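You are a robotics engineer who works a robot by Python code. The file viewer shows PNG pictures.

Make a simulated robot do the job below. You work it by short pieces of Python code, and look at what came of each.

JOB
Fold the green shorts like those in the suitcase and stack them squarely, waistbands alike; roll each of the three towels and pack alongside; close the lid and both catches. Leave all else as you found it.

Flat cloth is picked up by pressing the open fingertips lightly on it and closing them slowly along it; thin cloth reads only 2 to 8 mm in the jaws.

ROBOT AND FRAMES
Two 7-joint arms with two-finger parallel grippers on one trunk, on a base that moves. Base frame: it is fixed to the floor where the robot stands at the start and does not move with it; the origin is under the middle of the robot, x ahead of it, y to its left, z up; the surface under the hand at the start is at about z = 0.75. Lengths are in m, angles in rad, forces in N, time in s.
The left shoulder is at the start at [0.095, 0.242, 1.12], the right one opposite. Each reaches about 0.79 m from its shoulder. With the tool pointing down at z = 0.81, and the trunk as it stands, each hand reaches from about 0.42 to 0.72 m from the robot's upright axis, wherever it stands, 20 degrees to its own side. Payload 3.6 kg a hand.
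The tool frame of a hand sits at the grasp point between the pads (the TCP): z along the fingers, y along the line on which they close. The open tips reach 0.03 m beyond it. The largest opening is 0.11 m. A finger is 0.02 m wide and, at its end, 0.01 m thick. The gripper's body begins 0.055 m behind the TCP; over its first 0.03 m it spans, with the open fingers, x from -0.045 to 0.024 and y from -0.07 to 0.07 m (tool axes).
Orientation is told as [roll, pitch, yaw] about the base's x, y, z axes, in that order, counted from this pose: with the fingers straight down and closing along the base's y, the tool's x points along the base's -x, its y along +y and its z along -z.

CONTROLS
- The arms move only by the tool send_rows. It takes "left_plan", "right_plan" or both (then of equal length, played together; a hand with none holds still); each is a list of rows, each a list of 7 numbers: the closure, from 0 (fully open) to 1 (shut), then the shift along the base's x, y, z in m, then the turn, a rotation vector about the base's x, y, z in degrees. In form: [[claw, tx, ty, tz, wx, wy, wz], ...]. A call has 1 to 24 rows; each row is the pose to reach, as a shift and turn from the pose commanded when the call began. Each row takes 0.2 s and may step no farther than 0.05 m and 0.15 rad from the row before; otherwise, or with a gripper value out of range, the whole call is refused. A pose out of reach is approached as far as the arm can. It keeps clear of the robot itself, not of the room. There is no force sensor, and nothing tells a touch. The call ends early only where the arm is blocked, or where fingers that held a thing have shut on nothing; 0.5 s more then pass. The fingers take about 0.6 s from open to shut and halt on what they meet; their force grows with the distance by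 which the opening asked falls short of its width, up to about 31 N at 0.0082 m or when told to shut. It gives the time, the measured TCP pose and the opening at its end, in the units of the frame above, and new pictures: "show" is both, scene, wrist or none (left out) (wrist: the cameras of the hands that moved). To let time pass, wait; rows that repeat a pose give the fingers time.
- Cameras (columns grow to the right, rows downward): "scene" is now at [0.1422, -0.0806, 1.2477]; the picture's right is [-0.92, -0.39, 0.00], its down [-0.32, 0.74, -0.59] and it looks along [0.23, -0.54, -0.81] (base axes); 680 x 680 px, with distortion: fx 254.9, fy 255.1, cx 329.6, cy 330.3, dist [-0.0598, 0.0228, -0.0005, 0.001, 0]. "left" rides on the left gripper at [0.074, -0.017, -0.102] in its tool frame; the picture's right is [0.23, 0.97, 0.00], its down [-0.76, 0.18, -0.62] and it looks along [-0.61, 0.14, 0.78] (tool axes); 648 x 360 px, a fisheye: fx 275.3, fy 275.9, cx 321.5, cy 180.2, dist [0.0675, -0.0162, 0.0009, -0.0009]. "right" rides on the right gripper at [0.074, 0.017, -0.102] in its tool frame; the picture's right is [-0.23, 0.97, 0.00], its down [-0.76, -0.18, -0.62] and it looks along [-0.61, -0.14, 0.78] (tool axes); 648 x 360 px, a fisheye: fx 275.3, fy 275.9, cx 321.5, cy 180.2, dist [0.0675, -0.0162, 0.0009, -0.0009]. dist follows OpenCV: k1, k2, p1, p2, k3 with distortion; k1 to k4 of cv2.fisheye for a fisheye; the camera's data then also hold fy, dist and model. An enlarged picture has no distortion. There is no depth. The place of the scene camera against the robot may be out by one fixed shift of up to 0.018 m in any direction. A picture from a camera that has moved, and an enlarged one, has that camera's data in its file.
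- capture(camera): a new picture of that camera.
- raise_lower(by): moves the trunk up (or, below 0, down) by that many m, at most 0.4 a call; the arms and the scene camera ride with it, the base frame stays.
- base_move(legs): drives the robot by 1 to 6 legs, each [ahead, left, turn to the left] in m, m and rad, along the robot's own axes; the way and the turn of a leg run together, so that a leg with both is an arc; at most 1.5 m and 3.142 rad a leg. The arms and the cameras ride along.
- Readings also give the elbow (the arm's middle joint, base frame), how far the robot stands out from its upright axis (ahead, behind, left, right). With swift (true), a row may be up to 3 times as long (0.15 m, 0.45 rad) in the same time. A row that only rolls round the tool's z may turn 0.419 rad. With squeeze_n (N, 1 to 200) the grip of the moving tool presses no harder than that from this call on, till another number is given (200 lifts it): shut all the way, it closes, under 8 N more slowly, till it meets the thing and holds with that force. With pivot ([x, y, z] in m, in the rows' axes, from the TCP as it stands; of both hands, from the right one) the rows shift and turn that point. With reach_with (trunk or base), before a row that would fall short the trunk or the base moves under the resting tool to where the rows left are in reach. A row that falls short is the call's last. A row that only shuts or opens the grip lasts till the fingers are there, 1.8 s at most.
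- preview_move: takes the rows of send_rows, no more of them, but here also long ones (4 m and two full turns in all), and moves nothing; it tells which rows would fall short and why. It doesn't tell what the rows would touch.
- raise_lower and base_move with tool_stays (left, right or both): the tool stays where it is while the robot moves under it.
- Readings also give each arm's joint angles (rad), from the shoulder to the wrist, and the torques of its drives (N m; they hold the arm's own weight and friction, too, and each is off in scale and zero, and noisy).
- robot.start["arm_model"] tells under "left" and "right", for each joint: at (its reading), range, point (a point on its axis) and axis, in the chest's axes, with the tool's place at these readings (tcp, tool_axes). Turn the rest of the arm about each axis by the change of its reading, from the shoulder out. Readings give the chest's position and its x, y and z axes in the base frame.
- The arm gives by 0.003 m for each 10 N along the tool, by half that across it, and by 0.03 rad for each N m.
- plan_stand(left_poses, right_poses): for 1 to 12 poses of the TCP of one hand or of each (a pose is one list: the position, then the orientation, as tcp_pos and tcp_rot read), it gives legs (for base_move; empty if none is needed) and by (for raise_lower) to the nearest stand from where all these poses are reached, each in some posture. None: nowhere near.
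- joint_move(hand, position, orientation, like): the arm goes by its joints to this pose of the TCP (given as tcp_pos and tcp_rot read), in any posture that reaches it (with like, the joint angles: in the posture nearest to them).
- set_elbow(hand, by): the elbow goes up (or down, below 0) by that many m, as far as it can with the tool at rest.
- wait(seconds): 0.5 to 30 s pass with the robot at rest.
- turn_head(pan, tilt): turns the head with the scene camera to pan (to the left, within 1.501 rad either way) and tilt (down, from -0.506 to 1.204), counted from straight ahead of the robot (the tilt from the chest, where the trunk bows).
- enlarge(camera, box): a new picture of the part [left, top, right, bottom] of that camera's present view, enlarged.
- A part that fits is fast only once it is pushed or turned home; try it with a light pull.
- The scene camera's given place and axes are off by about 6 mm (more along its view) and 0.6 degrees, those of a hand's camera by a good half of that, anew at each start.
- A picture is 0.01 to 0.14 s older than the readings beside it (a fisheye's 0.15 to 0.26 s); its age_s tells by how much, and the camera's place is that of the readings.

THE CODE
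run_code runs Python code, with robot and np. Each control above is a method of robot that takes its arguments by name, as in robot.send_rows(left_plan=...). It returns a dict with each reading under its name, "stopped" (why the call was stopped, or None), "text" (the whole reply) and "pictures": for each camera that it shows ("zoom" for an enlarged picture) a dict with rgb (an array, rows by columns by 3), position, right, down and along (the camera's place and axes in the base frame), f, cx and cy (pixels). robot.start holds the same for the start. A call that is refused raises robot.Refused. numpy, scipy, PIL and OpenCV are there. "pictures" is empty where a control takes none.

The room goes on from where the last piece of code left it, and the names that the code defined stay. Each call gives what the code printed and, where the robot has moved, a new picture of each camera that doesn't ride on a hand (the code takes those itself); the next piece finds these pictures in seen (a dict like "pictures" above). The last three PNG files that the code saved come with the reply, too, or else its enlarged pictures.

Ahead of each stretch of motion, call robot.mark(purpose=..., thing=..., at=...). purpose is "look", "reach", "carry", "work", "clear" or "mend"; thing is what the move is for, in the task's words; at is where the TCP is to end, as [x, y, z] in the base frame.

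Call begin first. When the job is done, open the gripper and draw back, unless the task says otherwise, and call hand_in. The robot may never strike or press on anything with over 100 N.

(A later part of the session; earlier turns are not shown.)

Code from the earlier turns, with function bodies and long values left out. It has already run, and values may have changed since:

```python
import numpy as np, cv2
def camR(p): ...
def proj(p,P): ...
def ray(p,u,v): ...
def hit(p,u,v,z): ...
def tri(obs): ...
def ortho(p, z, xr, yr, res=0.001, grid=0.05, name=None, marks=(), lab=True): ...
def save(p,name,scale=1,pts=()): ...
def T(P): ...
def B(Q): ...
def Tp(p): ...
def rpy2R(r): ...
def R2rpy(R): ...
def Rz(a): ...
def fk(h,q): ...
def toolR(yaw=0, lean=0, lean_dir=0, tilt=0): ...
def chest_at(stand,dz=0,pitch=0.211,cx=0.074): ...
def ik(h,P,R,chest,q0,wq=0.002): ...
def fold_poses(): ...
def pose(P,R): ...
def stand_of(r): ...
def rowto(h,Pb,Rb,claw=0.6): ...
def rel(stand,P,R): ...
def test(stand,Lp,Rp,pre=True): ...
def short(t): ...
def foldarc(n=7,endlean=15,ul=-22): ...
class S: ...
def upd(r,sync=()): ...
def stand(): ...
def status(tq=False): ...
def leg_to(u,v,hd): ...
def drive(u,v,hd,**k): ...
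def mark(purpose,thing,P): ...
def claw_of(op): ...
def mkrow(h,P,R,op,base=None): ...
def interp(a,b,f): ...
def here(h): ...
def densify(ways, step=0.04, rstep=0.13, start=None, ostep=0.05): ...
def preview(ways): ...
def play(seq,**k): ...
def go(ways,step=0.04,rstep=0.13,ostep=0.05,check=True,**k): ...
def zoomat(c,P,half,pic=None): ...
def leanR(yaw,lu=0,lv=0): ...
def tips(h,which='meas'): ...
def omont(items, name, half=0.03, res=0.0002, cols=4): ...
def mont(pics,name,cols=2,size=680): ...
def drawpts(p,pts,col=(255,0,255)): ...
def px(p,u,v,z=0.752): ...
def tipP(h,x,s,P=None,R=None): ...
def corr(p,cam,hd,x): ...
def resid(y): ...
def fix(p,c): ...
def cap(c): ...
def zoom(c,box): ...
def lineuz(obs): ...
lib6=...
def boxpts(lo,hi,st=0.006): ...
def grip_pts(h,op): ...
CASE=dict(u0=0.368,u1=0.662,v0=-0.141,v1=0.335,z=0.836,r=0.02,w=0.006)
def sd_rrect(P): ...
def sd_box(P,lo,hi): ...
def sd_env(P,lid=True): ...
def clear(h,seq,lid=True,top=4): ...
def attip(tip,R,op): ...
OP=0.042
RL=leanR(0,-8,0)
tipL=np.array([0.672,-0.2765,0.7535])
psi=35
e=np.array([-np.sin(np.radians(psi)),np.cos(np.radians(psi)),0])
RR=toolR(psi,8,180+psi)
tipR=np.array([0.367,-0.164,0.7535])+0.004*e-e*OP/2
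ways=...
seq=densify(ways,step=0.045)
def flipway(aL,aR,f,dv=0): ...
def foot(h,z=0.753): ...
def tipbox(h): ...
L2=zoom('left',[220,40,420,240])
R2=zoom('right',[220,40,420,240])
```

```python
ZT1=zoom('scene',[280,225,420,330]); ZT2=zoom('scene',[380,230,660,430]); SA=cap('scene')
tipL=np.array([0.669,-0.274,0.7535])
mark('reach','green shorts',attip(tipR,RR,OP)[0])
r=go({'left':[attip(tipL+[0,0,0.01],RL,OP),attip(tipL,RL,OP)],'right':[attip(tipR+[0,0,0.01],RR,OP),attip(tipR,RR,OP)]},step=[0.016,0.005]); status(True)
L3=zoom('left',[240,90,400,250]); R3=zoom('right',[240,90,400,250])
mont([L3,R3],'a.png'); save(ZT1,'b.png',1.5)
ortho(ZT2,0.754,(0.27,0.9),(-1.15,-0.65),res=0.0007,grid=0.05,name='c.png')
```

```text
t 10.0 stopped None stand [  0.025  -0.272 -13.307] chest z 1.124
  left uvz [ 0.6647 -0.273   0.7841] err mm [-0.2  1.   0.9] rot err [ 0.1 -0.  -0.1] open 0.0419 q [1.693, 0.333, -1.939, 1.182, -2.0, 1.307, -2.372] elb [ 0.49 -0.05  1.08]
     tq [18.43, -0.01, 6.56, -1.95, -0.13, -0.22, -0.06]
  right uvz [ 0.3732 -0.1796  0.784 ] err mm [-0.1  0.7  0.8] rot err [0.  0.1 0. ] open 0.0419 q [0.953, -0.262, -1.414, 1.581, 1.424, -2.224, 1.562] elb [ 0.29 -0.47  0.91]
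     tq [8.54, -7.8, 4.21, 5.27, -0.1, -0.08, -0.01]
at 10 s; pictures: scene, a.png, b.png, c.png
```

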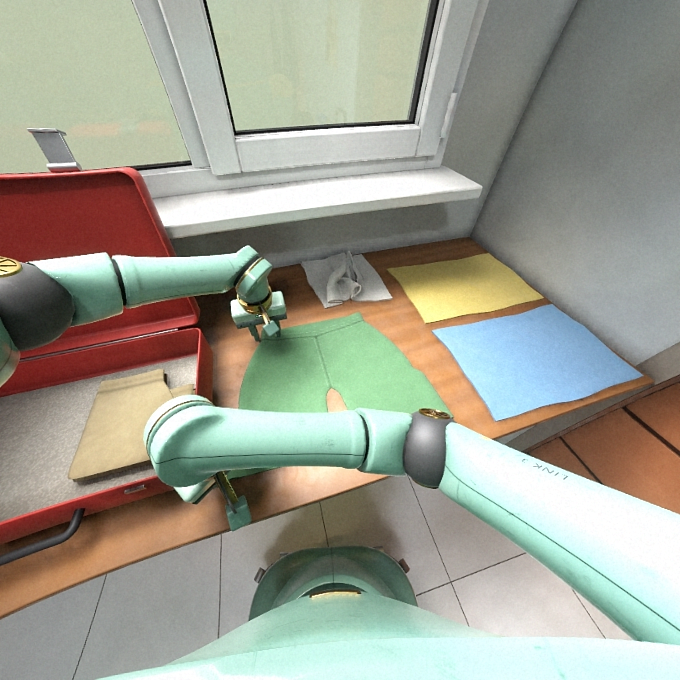

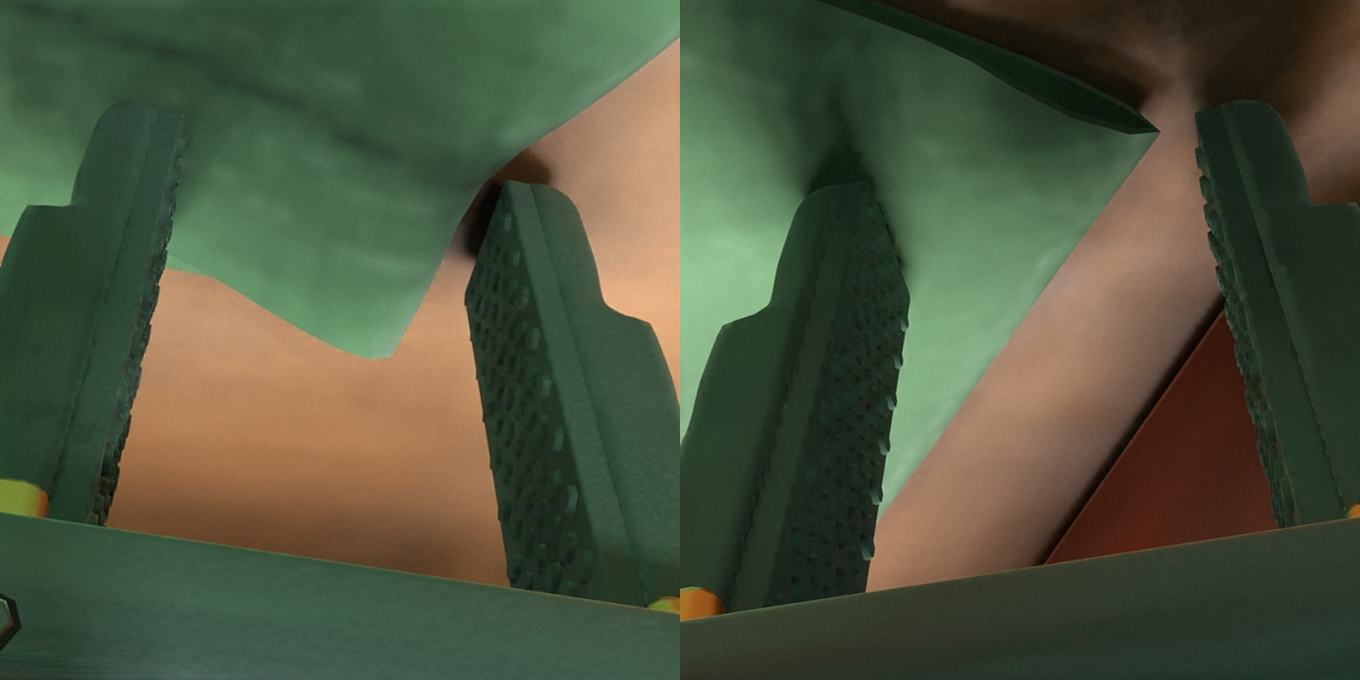

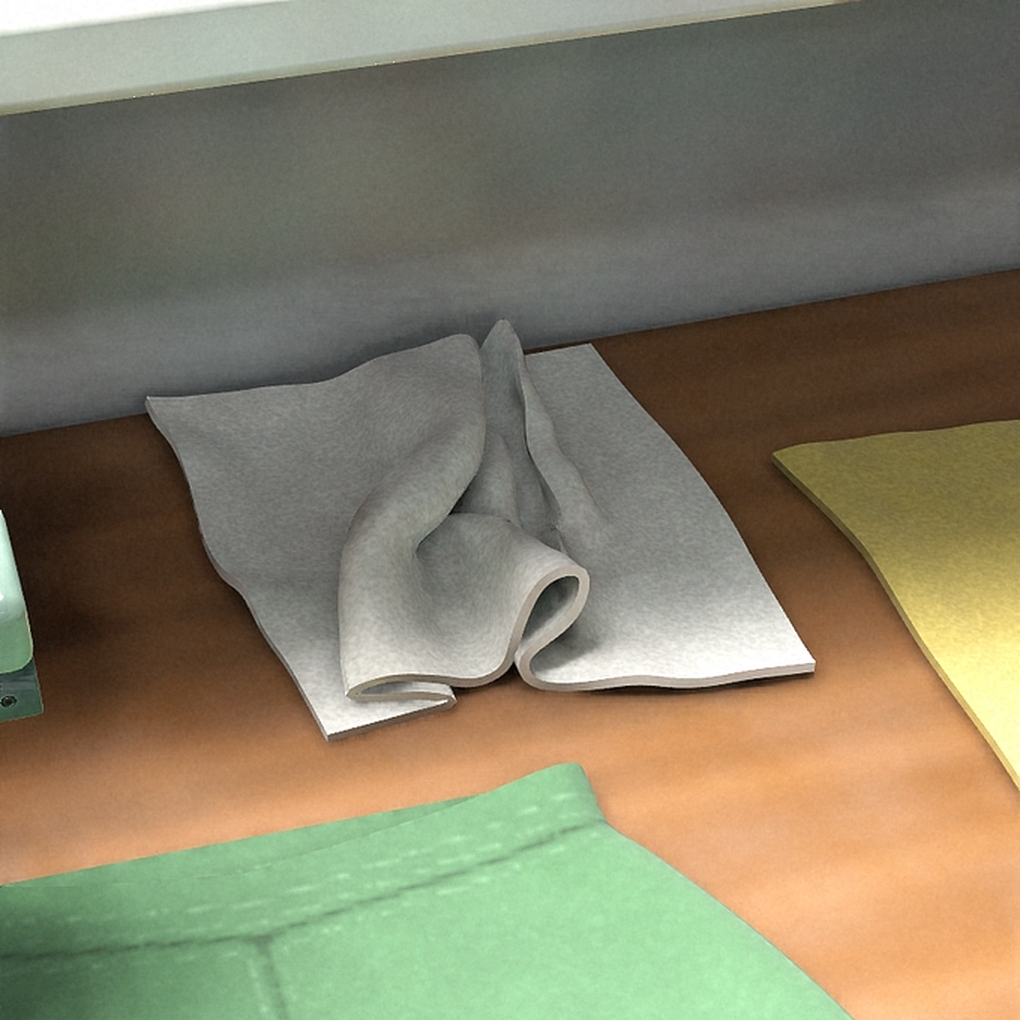

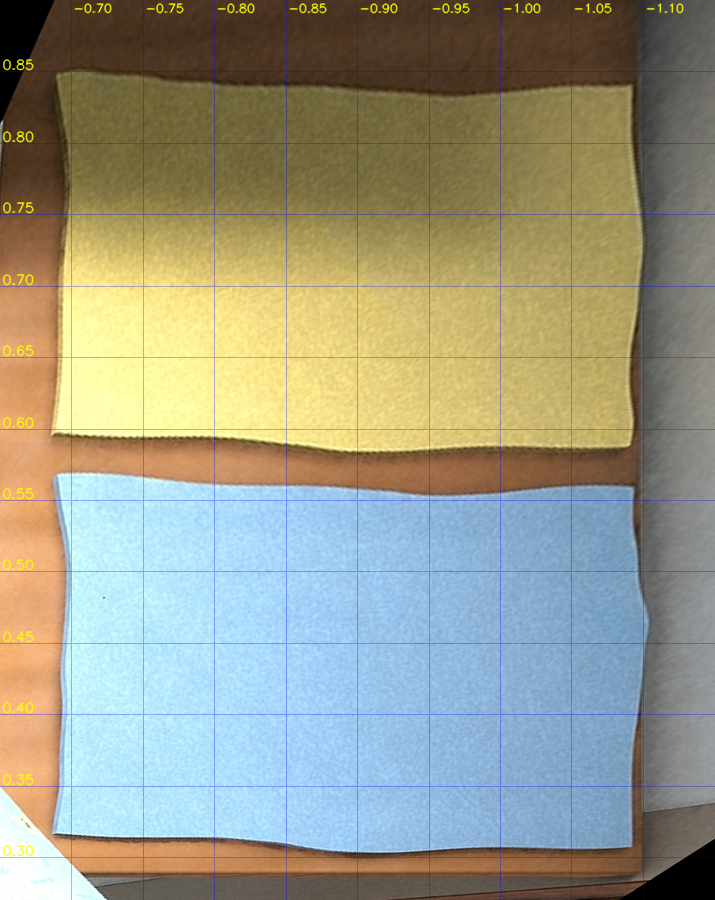

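```python
tipL[2]=0.7505; tipR[2]=0.7505
r=go({'left':[attip(tipL,RL,OP)],'right':[attip(tipR,RR,OP)]}); status(True)
L4=zoom('left',[240,90,400,250]); R4=zoom('right',[240,90,400,250])
mont([L4,R4],'a.png')
zs=zoomat('scene',tipL,30); save(zs,'b.png')
```

```text
t 10.7 stopped None stand [  0.025  -0.272 -13.307] chest z 1.1242
  left uvz [ 0.6648 -0.2731  0.7823] err mm [-0.   0.9  2.1] rot err [-0.  -0.  -0.1] open 0.0419 q [1.688, 0.333, -1.939, 1.176, -2.0, 1.304, -2.374] elb [ 0.49 -0.05  1.08]
     tq [16.49, -0.32, 5.23, -1.51, -0.09, -0.24, -0.01]
  right uvz [ 0.3729 -0.1792  0.7824] err mm [-0.5  1.1  2.2] rot err [-0.1  0.1 -0. ] open 0.0421 q [0.949, -0.262, -1.415, 1.576, 1.415, -2.218, 1.557] elb [ 0.28 -0.47  0.91]
     tq [7.59, -8.03, 3.75, 4.27, 0.09, 0.22, -0.02]
at 11 s; pictures: scene, a.png, b.png
```

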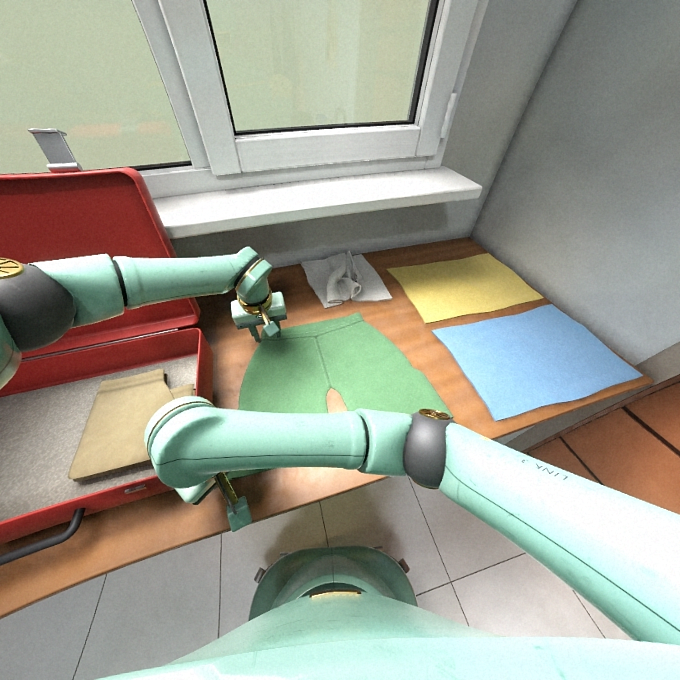

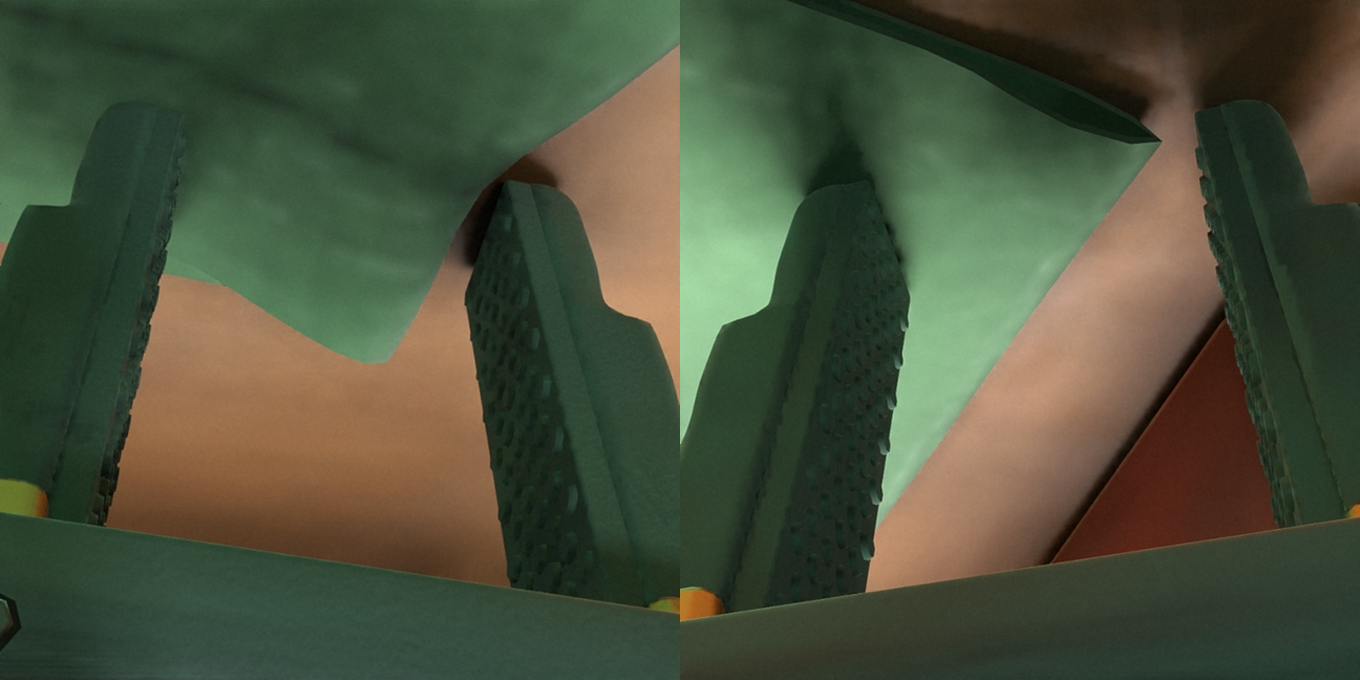

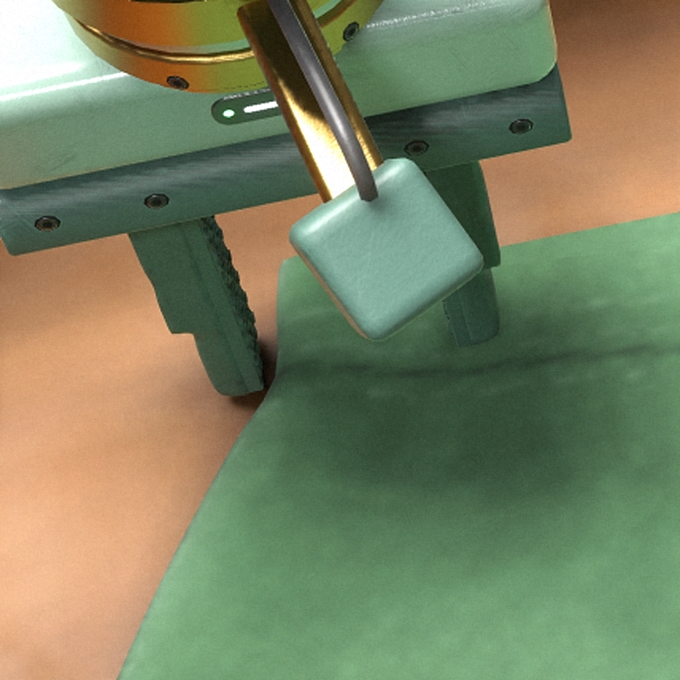

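```python
def sweep(tip,R,side,op0,ops,hold=0.004):
    # the finger on 'side' (+1: tool +y) stays where it is
    return [attip(tip+R[:,1]*side*(op0-max(o,hold))/2,R,o) for o in ops]
ops=[0.036,0.030,0.024,0.018,0.013,0.0,0.0]
mark('work','green shorts',attip(tipR,RR,OP)[0])
sq={'left':sweep(tipL,RL,-1,OP,ops),'right':sweep(tipR,RR,-1,OP,ops)}
r=play(sq); status(True)
L4=zoom('left',[240,90,400,250]); R4=zoom('right',[240,90,400,250])
mont([L4,R4],'a.png')
zs=zoomat('scene',tipL,30); save(zs,'b.png')
```

```text
t 12.4 stopped None stand [  0.025  -0.272 -13.307] chest z 1.1239
  left uvz [ 0.6648 -0.2916  0.7832] err mm [0.  1.4 3. ] rot err [-0.1  0.1  0.3] open 0.0056 q [1.682, 0.276, -1.932, 1.119, -1.988, 1.316, -2.377] elb [ 0.49 -0.07  1.08]
     tq [16.47, -1.71, 5.28, -1.3, 0.0, -0.38, 0.04]
  right uvz [ 0.3832 -0.1944  0.7823] err mm [-1.   1.5  2.1] rot err [ 0.1 -0.2  0.1] open 0.0041 q [0.962, -0.218, -1.395, 1.602, 1.421, -2.21, 1.524] elb [ 0.29 -0.48  0.91]
     tq [7.46, -6.05, 3.51, 4.11, -0.1, -0.09, -0.05]
at 12 s; pictures: scene, a.png, b.png
```

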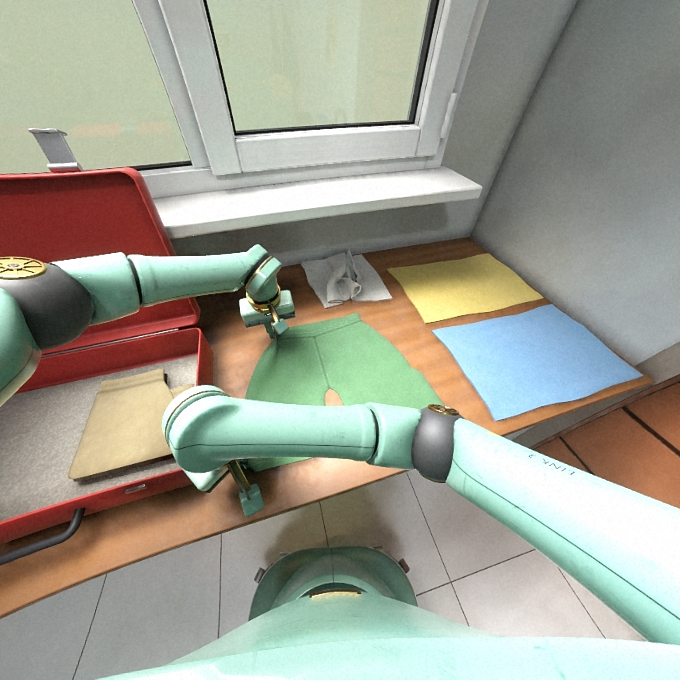

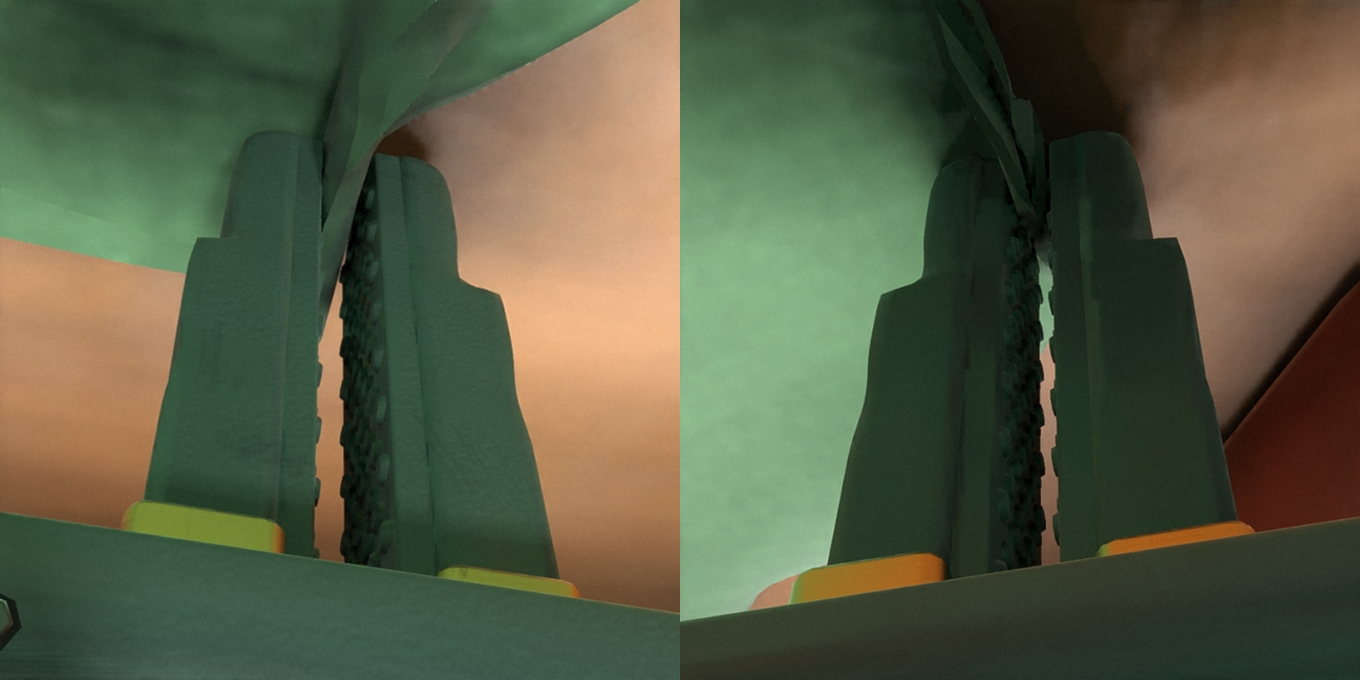

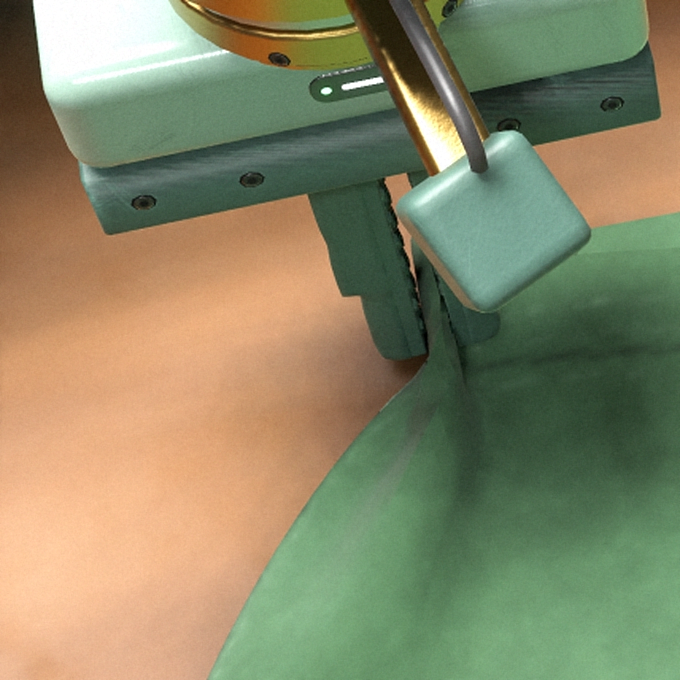

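```python
def flipway(aL,aR,f,dv=0):
    aL,aR=np.radians(aL),np.radians(aR)
    tl=np.array([0.669-0.003*f,-0.393+0.099*np.cos(aL)+dv,0.7535+0.092*np.sin(aL)+0.014*f])
    tr=np.array([0.387-0.005*f,-0.390+0.196*np.cos(aR)+dv,0.7535+0.183*np.sin(aR)+0.014*f])
    return attip(tl,leanR(0,-8-14*min(1,2*f),-25*f),0),attip(tr,leanR(35-70*f,-6.5,-4.6-28*f),0)
up=[flipway(55*k,72*k,0.35*k) for k in np.linspace(0,1,10)[1:]]
mark('work','green shorts',flipway(180,180,1)[1][0])
r=go({'left':[w[0] for w in up],'right':[w[1] for w in up]}); status()
L5=zoom('left',[0,0,648,360]); R5=zoom('right',[0,0,648,360]); mont([L5,R5],'a.png')
save(zoom('scene',[210,270,470,530]),'b.png',1.5)
```

```text
t 14.7 stopped None stand [  0.025  -0.272 -13.307] chest z 1.1243
  left uvz [ 0.6585 -0.3394  0.8633] err mm [-0.4  1.3  1.3] rot err [ 0.2  0.2 -0.1] open 0.0056 q [1.876, 0.108, -2.023, 1.169, -2.096, 1.508, -2.243] elb [ 0.48 -0.12  1.14]
  right uvz [ 0.382  -0.3365  0.9627] err mm [0.1 0.4 1.4] rot err [-0.  -0.3  0. ] open 0.0041 q [1.363, 0.222, -1.107, 2.182, 2.147, -2.328, 2.218] elb [ 0.34 -0.64  1.01]
at 16 s; pictures: scene, a.png, b.png
```

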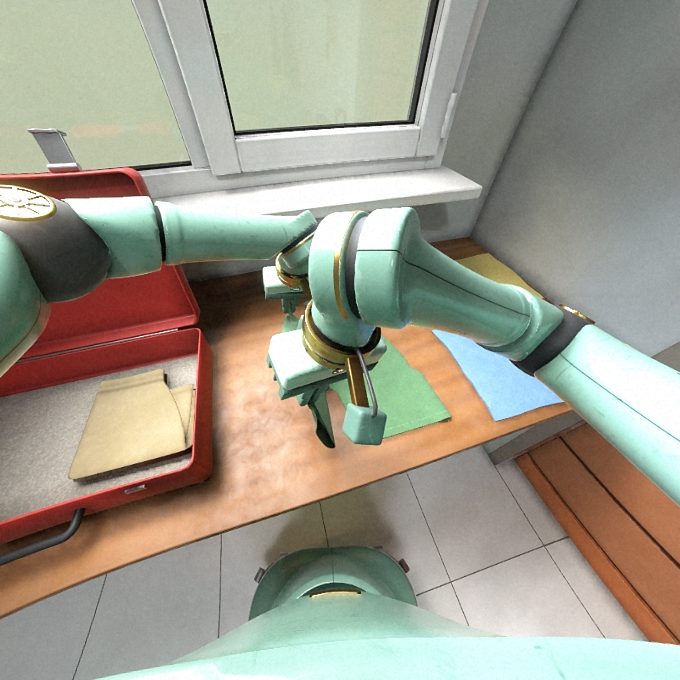

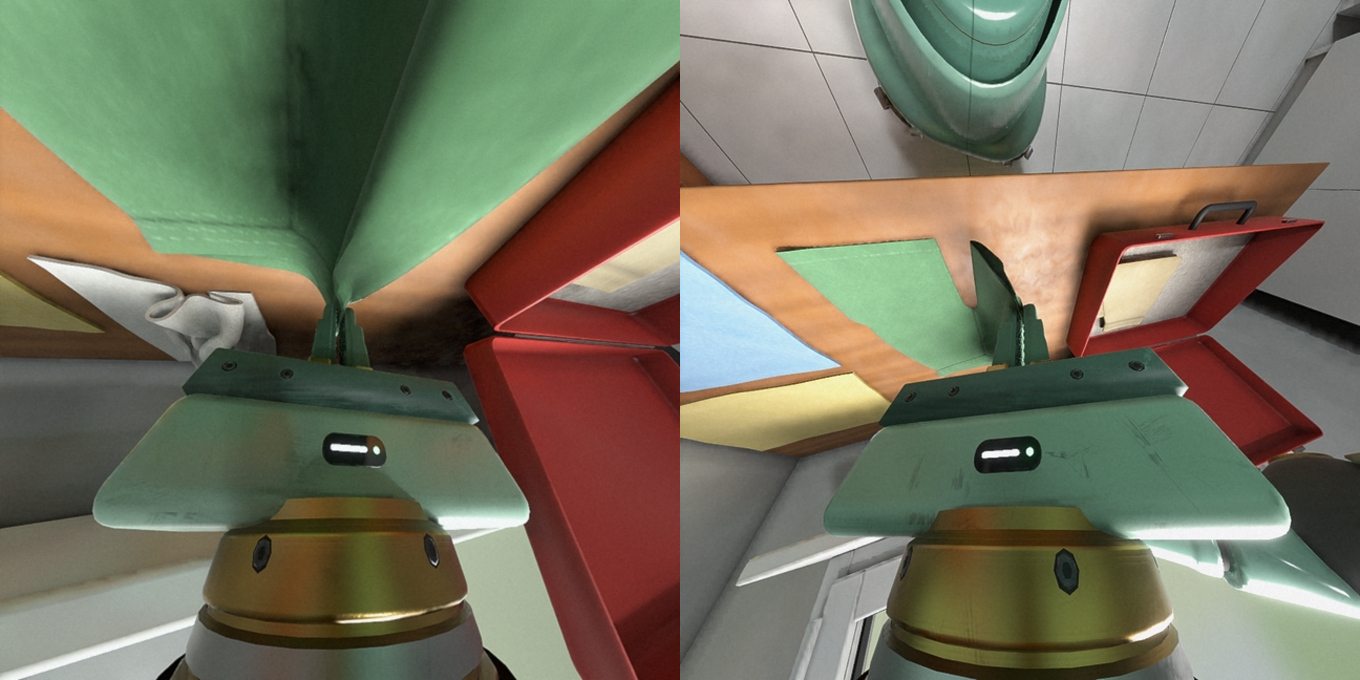

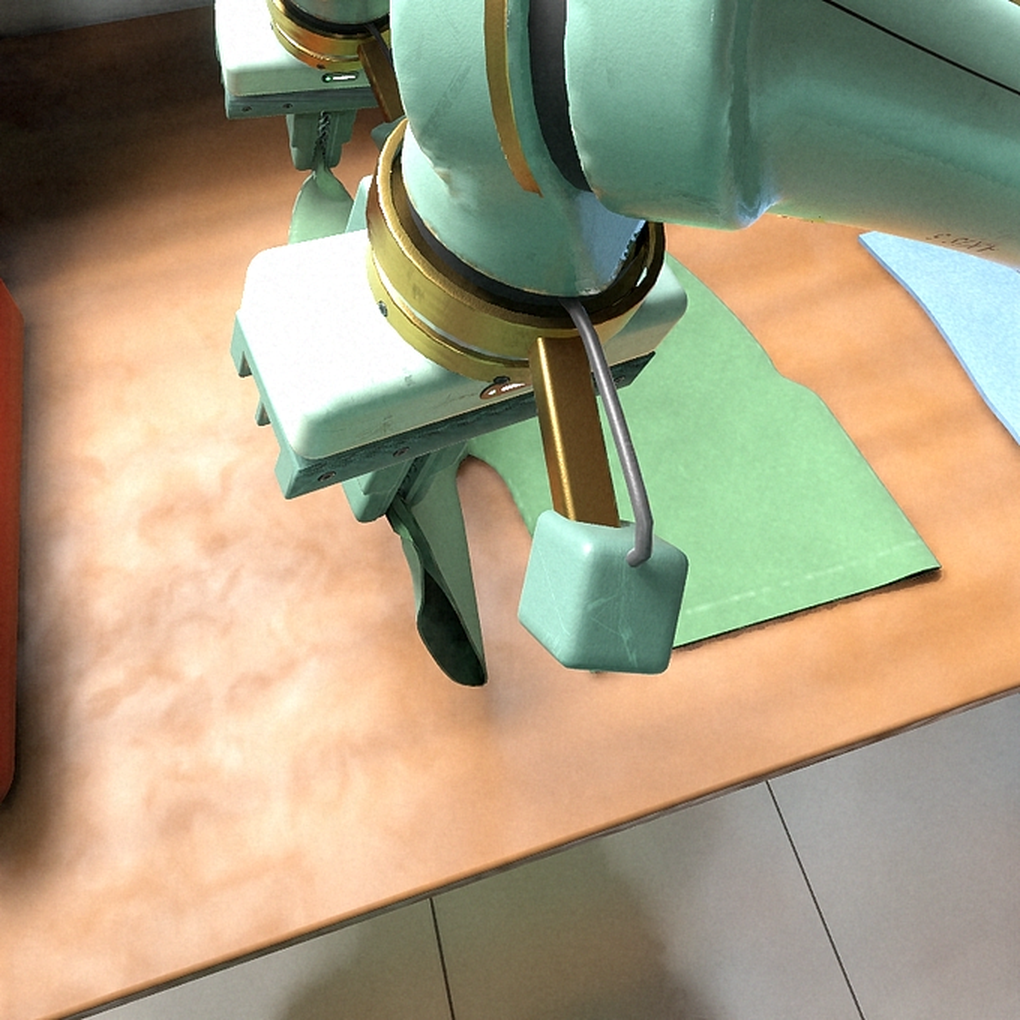

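```python
s0=stand()
r=drive(s0[0],s0[1]-0.118,s0[2]); status()
S2=cap('scene'); L5=zoom('left',[0,0,648,360]); R5=zoom('right',[0,0,648,360])
z5=zoom('scene',[210,270,470,530]); save(z5,'b.png',1.5)
omont([(L5,(0.66,-0.50,0.756),'L'),(R5,(0.38,-0.58,0.756),'R'),(z5,(0.38,-0.58,0.756),'S')],'c.png',half=0.08,res=0.0004,cols=3)
mont([L5,R5],'a.png')
```

```text
t 17.5 stopped None stand [  0.022  -0.39  -13.421] chest z 1.1246
  left uvz [ 0.6586 -0.4591  0.8626] err mm [0. 0. 0.] rot err [0. 0. 0.] open 0.0056 q [1.874, 0.105, -2.023, 1.166, -2.094, 1.508, -2.244] elb [ 0.48 -0.24  1.14]
  right uvz [ 0.3819 -0.4547  0.9621] err mm [0. 0. 0.] rot err [0. 0. 0.] open 0.0041 q [1.365, 0.218, -1.11, 2.18, 2.147, -2.328, 2.218] elb [ 0.34 -0.75  1.01]
at 18 s; pictures: scene, b.png, c.png, a.png
```

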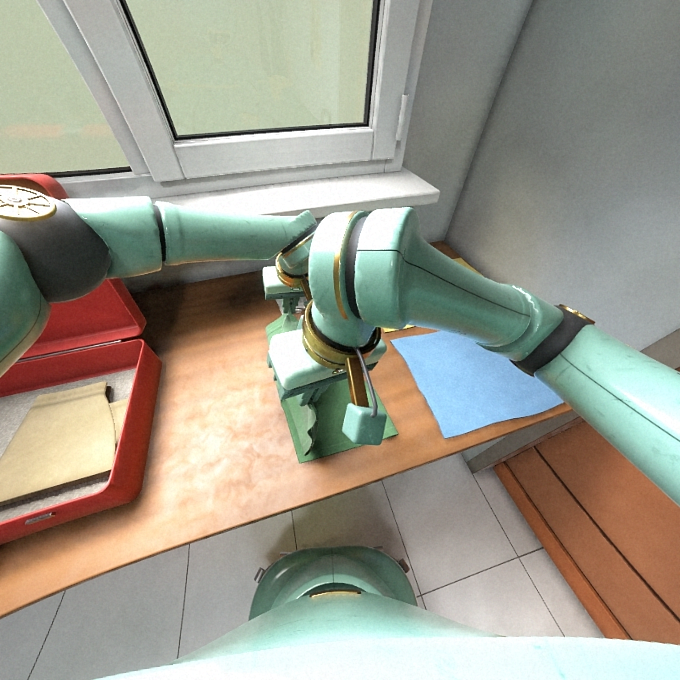

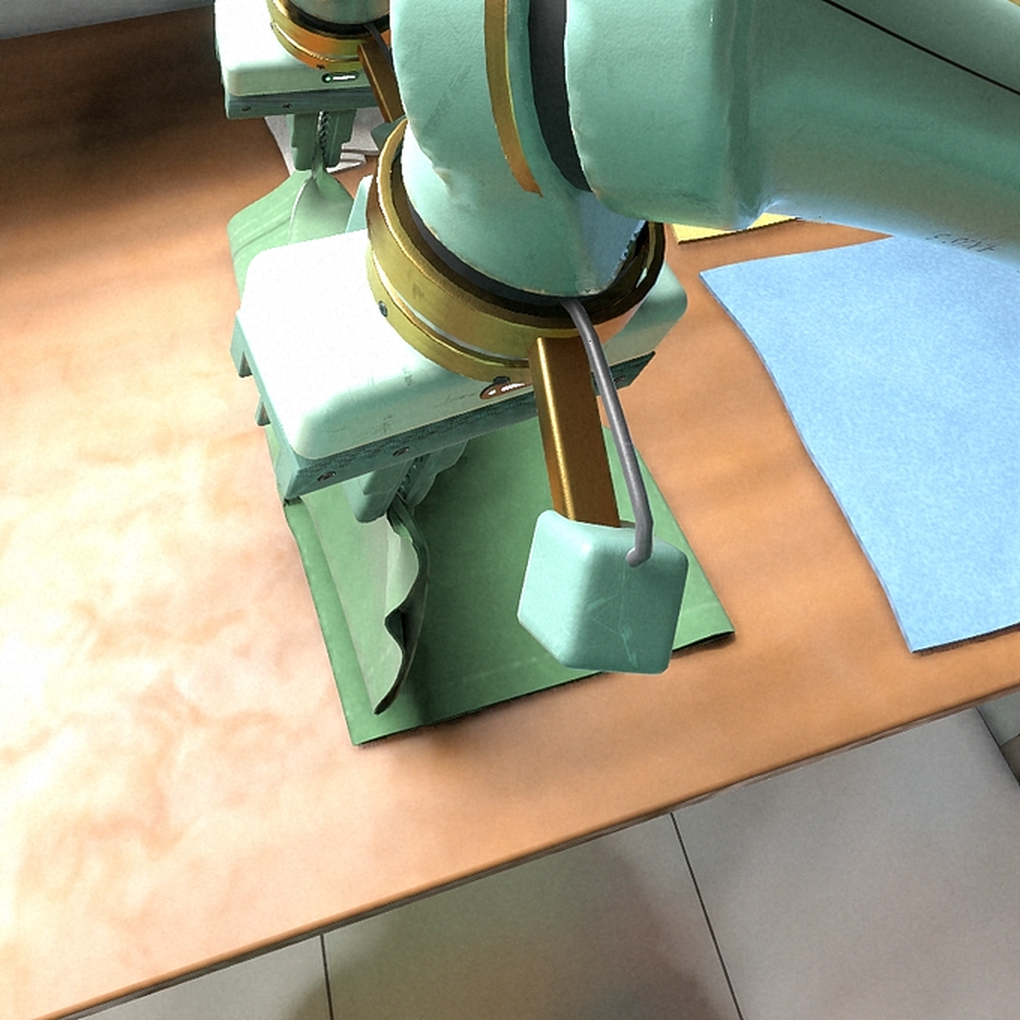

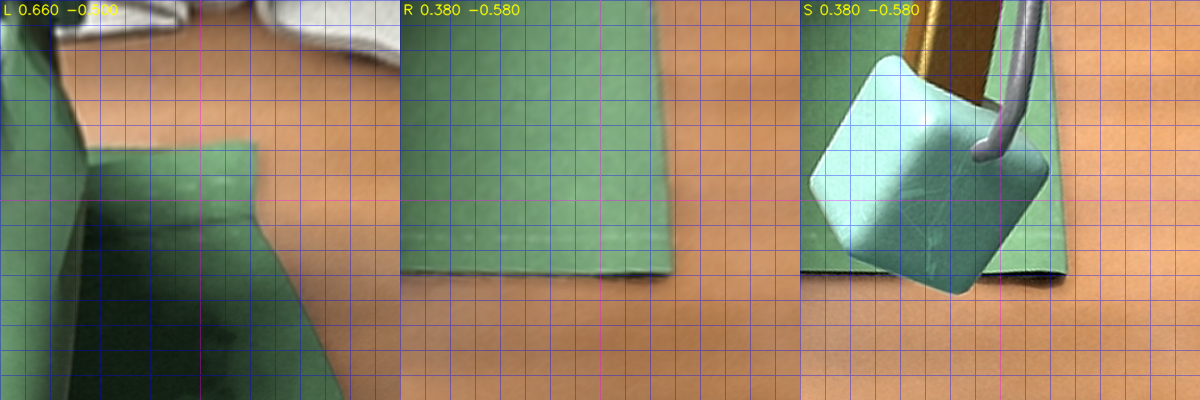

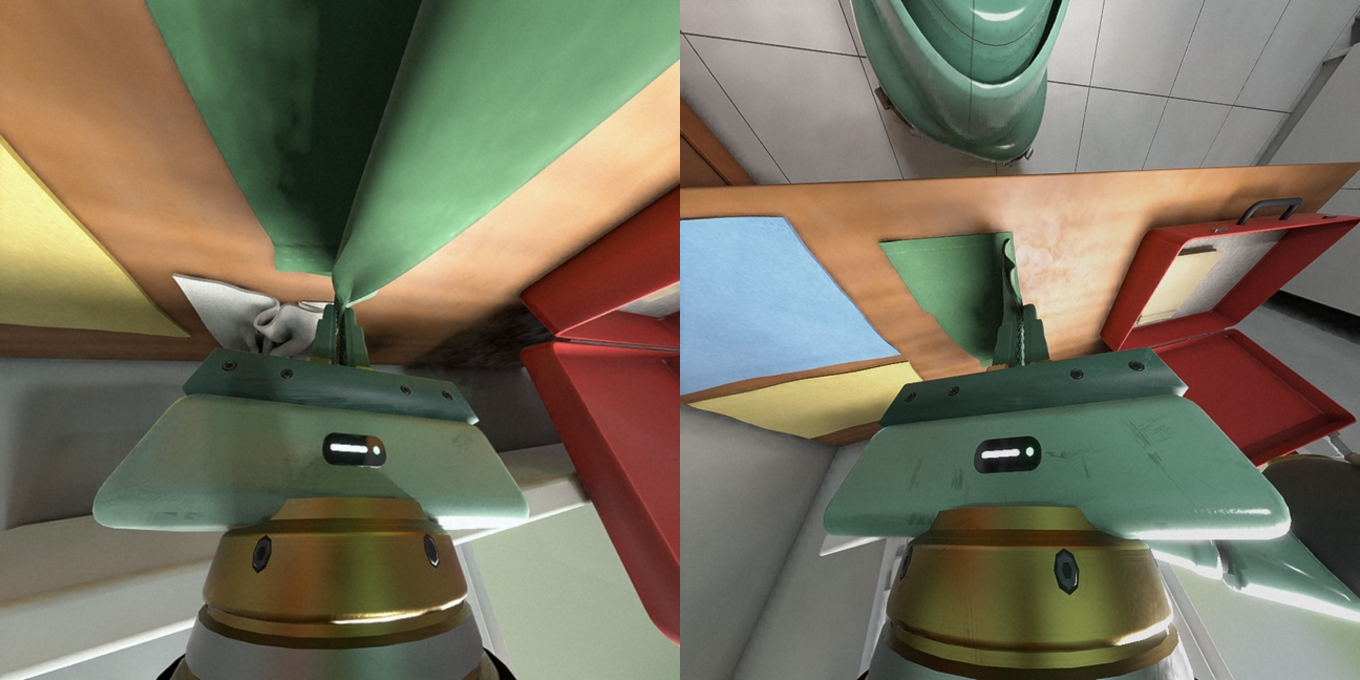

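```python
R6=zoom('right',[250,20,370,140]); z6=zoomat('scene',[0.36,-0.43,0.78],57)
mont([R6,z6],'a.png'); print(R6['rgb'].shape,z6['rgb'].shape)
print(tri([(z5,377/1.5,713/1.5),(R5,326/680*648,238/680*648)]), hit(z5,355/1.5,744/1.5,0.754))
```

```text
(648, 648, 3) (680, 680, 3)
(array([ 0.3617, -0.4259,  0.7575]), array([0.0011, 0.0011])) [ 0.3535 -0.4126  0.754 ]
at 18 s; pictures: a.png
```

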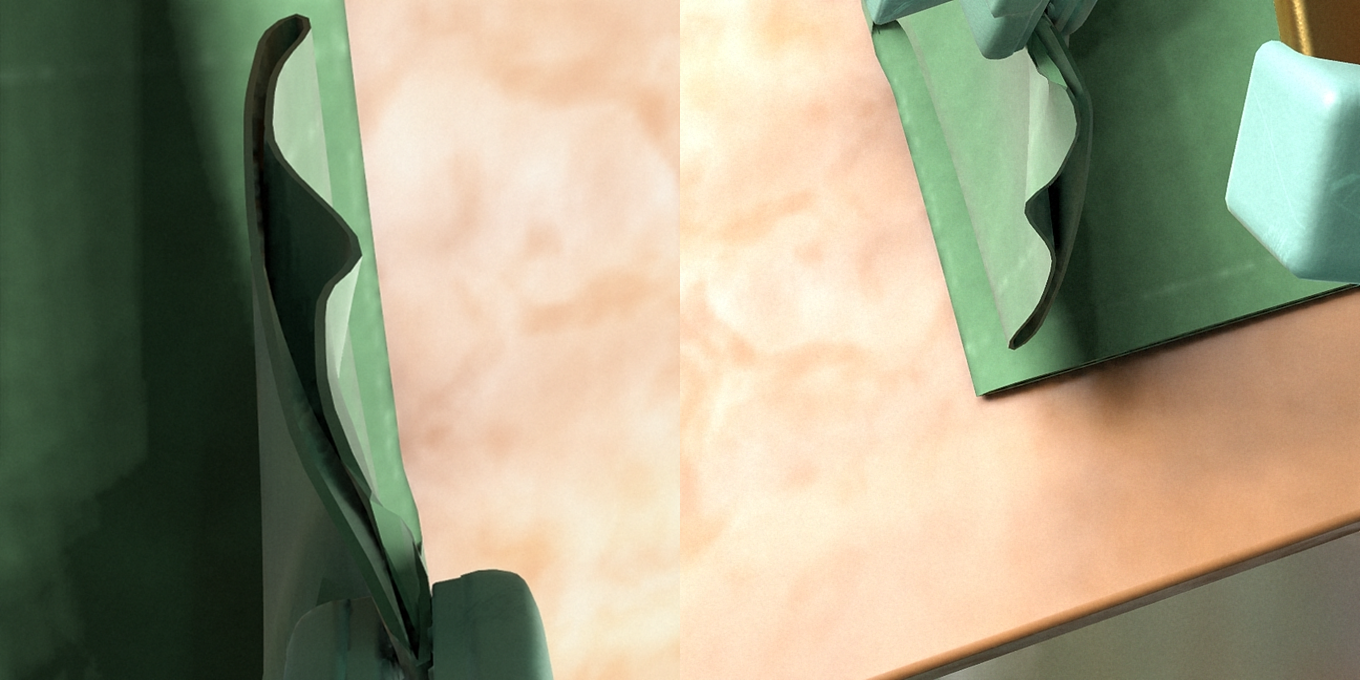

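```python
def tipof(h,w='cmd'):
    P,R=getattr(S,w)[h]; return P+0.03*R[:,2]
tl0,tr0=tipof('left'),tipof('right'); print(tl0,tr0)
tl1=np.array([0.660,-0.489,0.768]); tr1=np.array([0.378,-0.584,0.769])
W={'left':[],'right':[]}
for k in np.linspace(0,1,9)[1:]:
    f=0.35+0.65*k; b=np.sin(np.pi*k)
    W['left'].append(attip(tl0+(tl1-tl0)*k+b*np.array([0,-0.004,0.002]),leanR(0,-8-14*min(1,2*f),-27*f),0))
    W['right'].append(attip(tr0+(tr1-tr0)*k+b*np.array([0,-0.012,0.008]),leanR(35-70*f,-6.5-8*k,-4.6-26*f),0))
print(clear('left',W['left']),clear('right',W['right']))
r=go(W); status()
L5=zoom('left',[170,20,470,320]); R5=zoom('right',[170,20,470,320]); mont([L5,R5],'a.png')
z5=zoom('scene',[230,270,450,490]); save(z5,'b.png',1.5)
```

```text
[ 0.6676 -0.4546  0.8344] [ 0.3853 -0.4474  0.9332]
[('finger-table', 0.01, 7), ('body-table', 0.054, 7), ('cam-table', 0.067, 7), ('body-sill', 0.0889, 0)] [('finger-table', 0.0126, 7), ('body-table', 0.0565, 7), ('wrist-table', 0.1213, 7), ('cam-table', 0.1297, 7)]
t 21.0 stopped None stand [  0.022  -0.39  -13.421] chest z 1.1245
  left uvz [ 0.649  -0.5017  0.7927] err mm [-0.2  0.6  0.1] rot err [-0.1 -0.3  0.2] open 0.0054 q [1.58, -0.396, -2.269, 0.382, -2.15, 1.681, -2.505] elb [ 0.41 -0.38  1.05]
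  right uvz [ 0.3715 -0.5985  0.7939] err mm [ 0.7  0.6 -0. ] rot err [-0.2 -0.2  0.1] open 0.004 q [0.346, 0.623, -0.497, 2.243, 1.499, -1.74, 1.756] elb [ 0.08 -0.83  0.87]
at 21 s; pictures: scene, a.png, b.png
```

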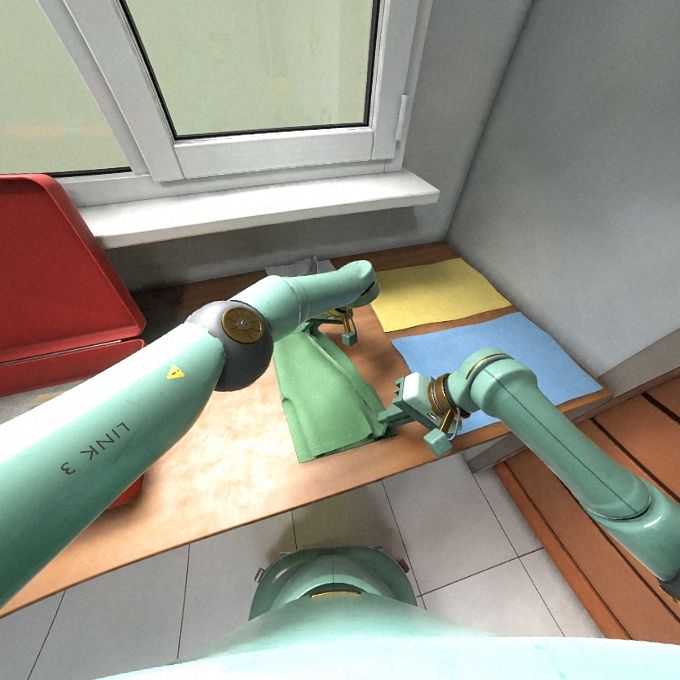

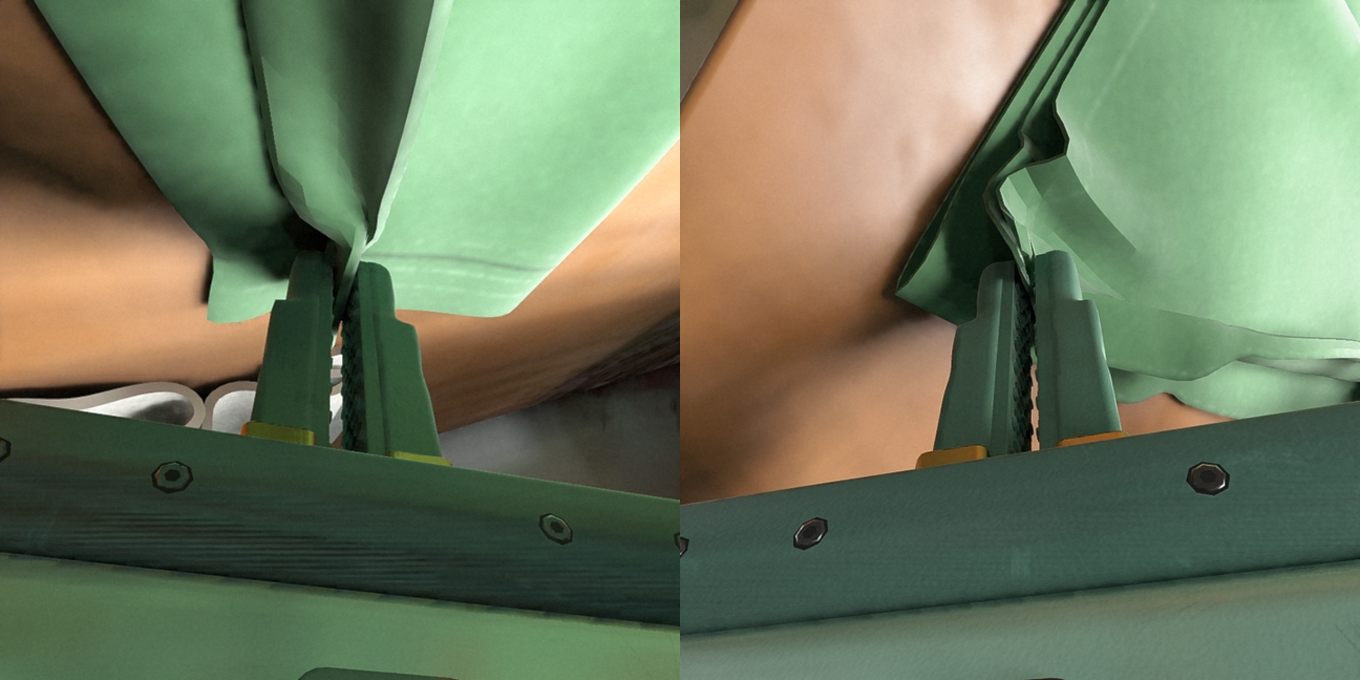

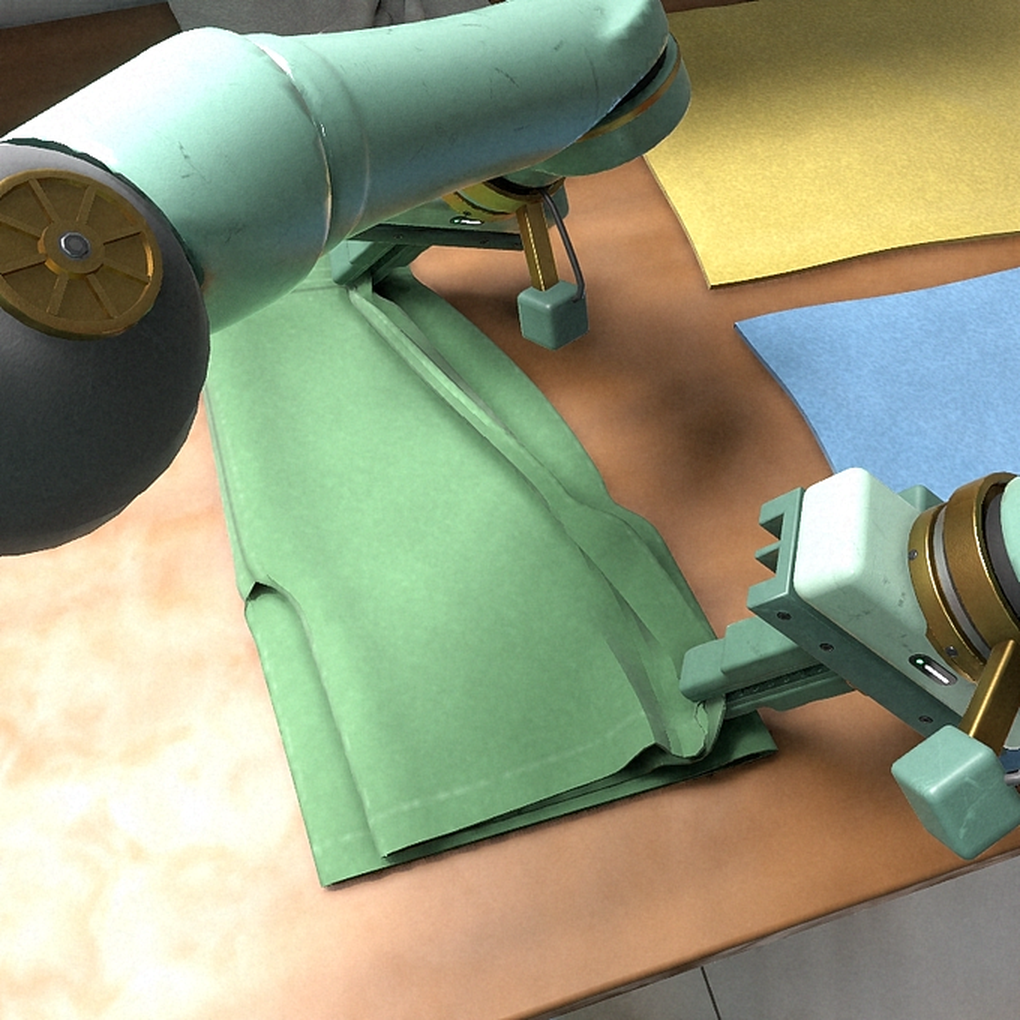

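```python
eo=np.array([-0.5,-0.866,0])
W={'left':[attip([0.660,-0.499,0.775],leanR(0,-22,-24),0.025),attip([0.659,-0.52,0.776],leanR(0,-22,-18),0.032),attip([0.657,-0.545,0.778],leanR(0,-22,-11),0.032),attip([0.63,-0.535,0.83],leanR(0,-18,-5),0.04),attip([0.55,-0.40,0.88],leanR(0,-8,0),0.045)],
   'right':[attip(tr1+eo*0.010+[0,0,0.007],leanR(-35,-14,-27),0.025),attip(tr1+eo*0.03+[0,0,0.007],leanR(-35,-11,-21),0.032),attip(tr1+eo*0.052+[0,0,0.009],leanR(-30,-8,-15),0.032),attip([0.38,-0.645,0.83],leanR(-20,-4,-8),0.04),attip([0.44,-0.66,0.86],leanR(0,0,0),0.045)]}
sq=densify(W,step=[0.01,0.012,0.015,0.035,0.045]); print(len(sq['left']),preview(sq)); print(clear('left',sq['left']),clear('right',sq['right']))
if preview(sq).startswith('every'):
    mark('clear','green shorts',W['right'][-1][0])
    r=play(sq); status()
    z5=zoom('scene',[220,270,440,490]); save(z5,'b.png',1.5)
    R5=zoom('right',[0,0,648,360]); L5=zoom('left',[0,0,648,360]); mont([L5,R5],'a.png')
    ortho(z5,0.758,(0.32,0.72),(-0.66,-0.34),res=0.0005,grid=0.02,name='c.png')
```

```text
12 every row is in reach
[('finger-table', 0.011, 0), ('body-table', 0.0597, 0), ('cam-table', 0.0726, 0), ('body-sill', 0.1185, 7)] [('finger-table', 0.0131, 0), ('body-table', 0.063, 0), ('wrist-table', 0.1283, 0), ('cam-table', 0.1344, 0)]
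t 24.0 stopped None stand [  0.022  -0.39  -13.421] chest z 1.1246
  left uvz [ 0.5457 -0.4003  0.9097] err mm [-0.1 -0.3 -0. ] rot err [-0.1 -0.2 -0.1] open 0.0434 q [1.943, 0.506, -1.843, 1.843, -2.108, 1.602, -2.046] elb [ 0.48 -0.12  1.16]
  right uvz [ 0.4399 -0.6599  0.8903] err mm [-0.1  0.1  0.3] rot err [-0.  -0.1 -0. ] open 0.0441 q [1.218, 0.637, -1.009, 1.983, 2.187, -2.473, 1.89] elb [ 0.25 -0.86  0.99]
at 24 s; pictures: scene, b.png, a.png, c.png
```

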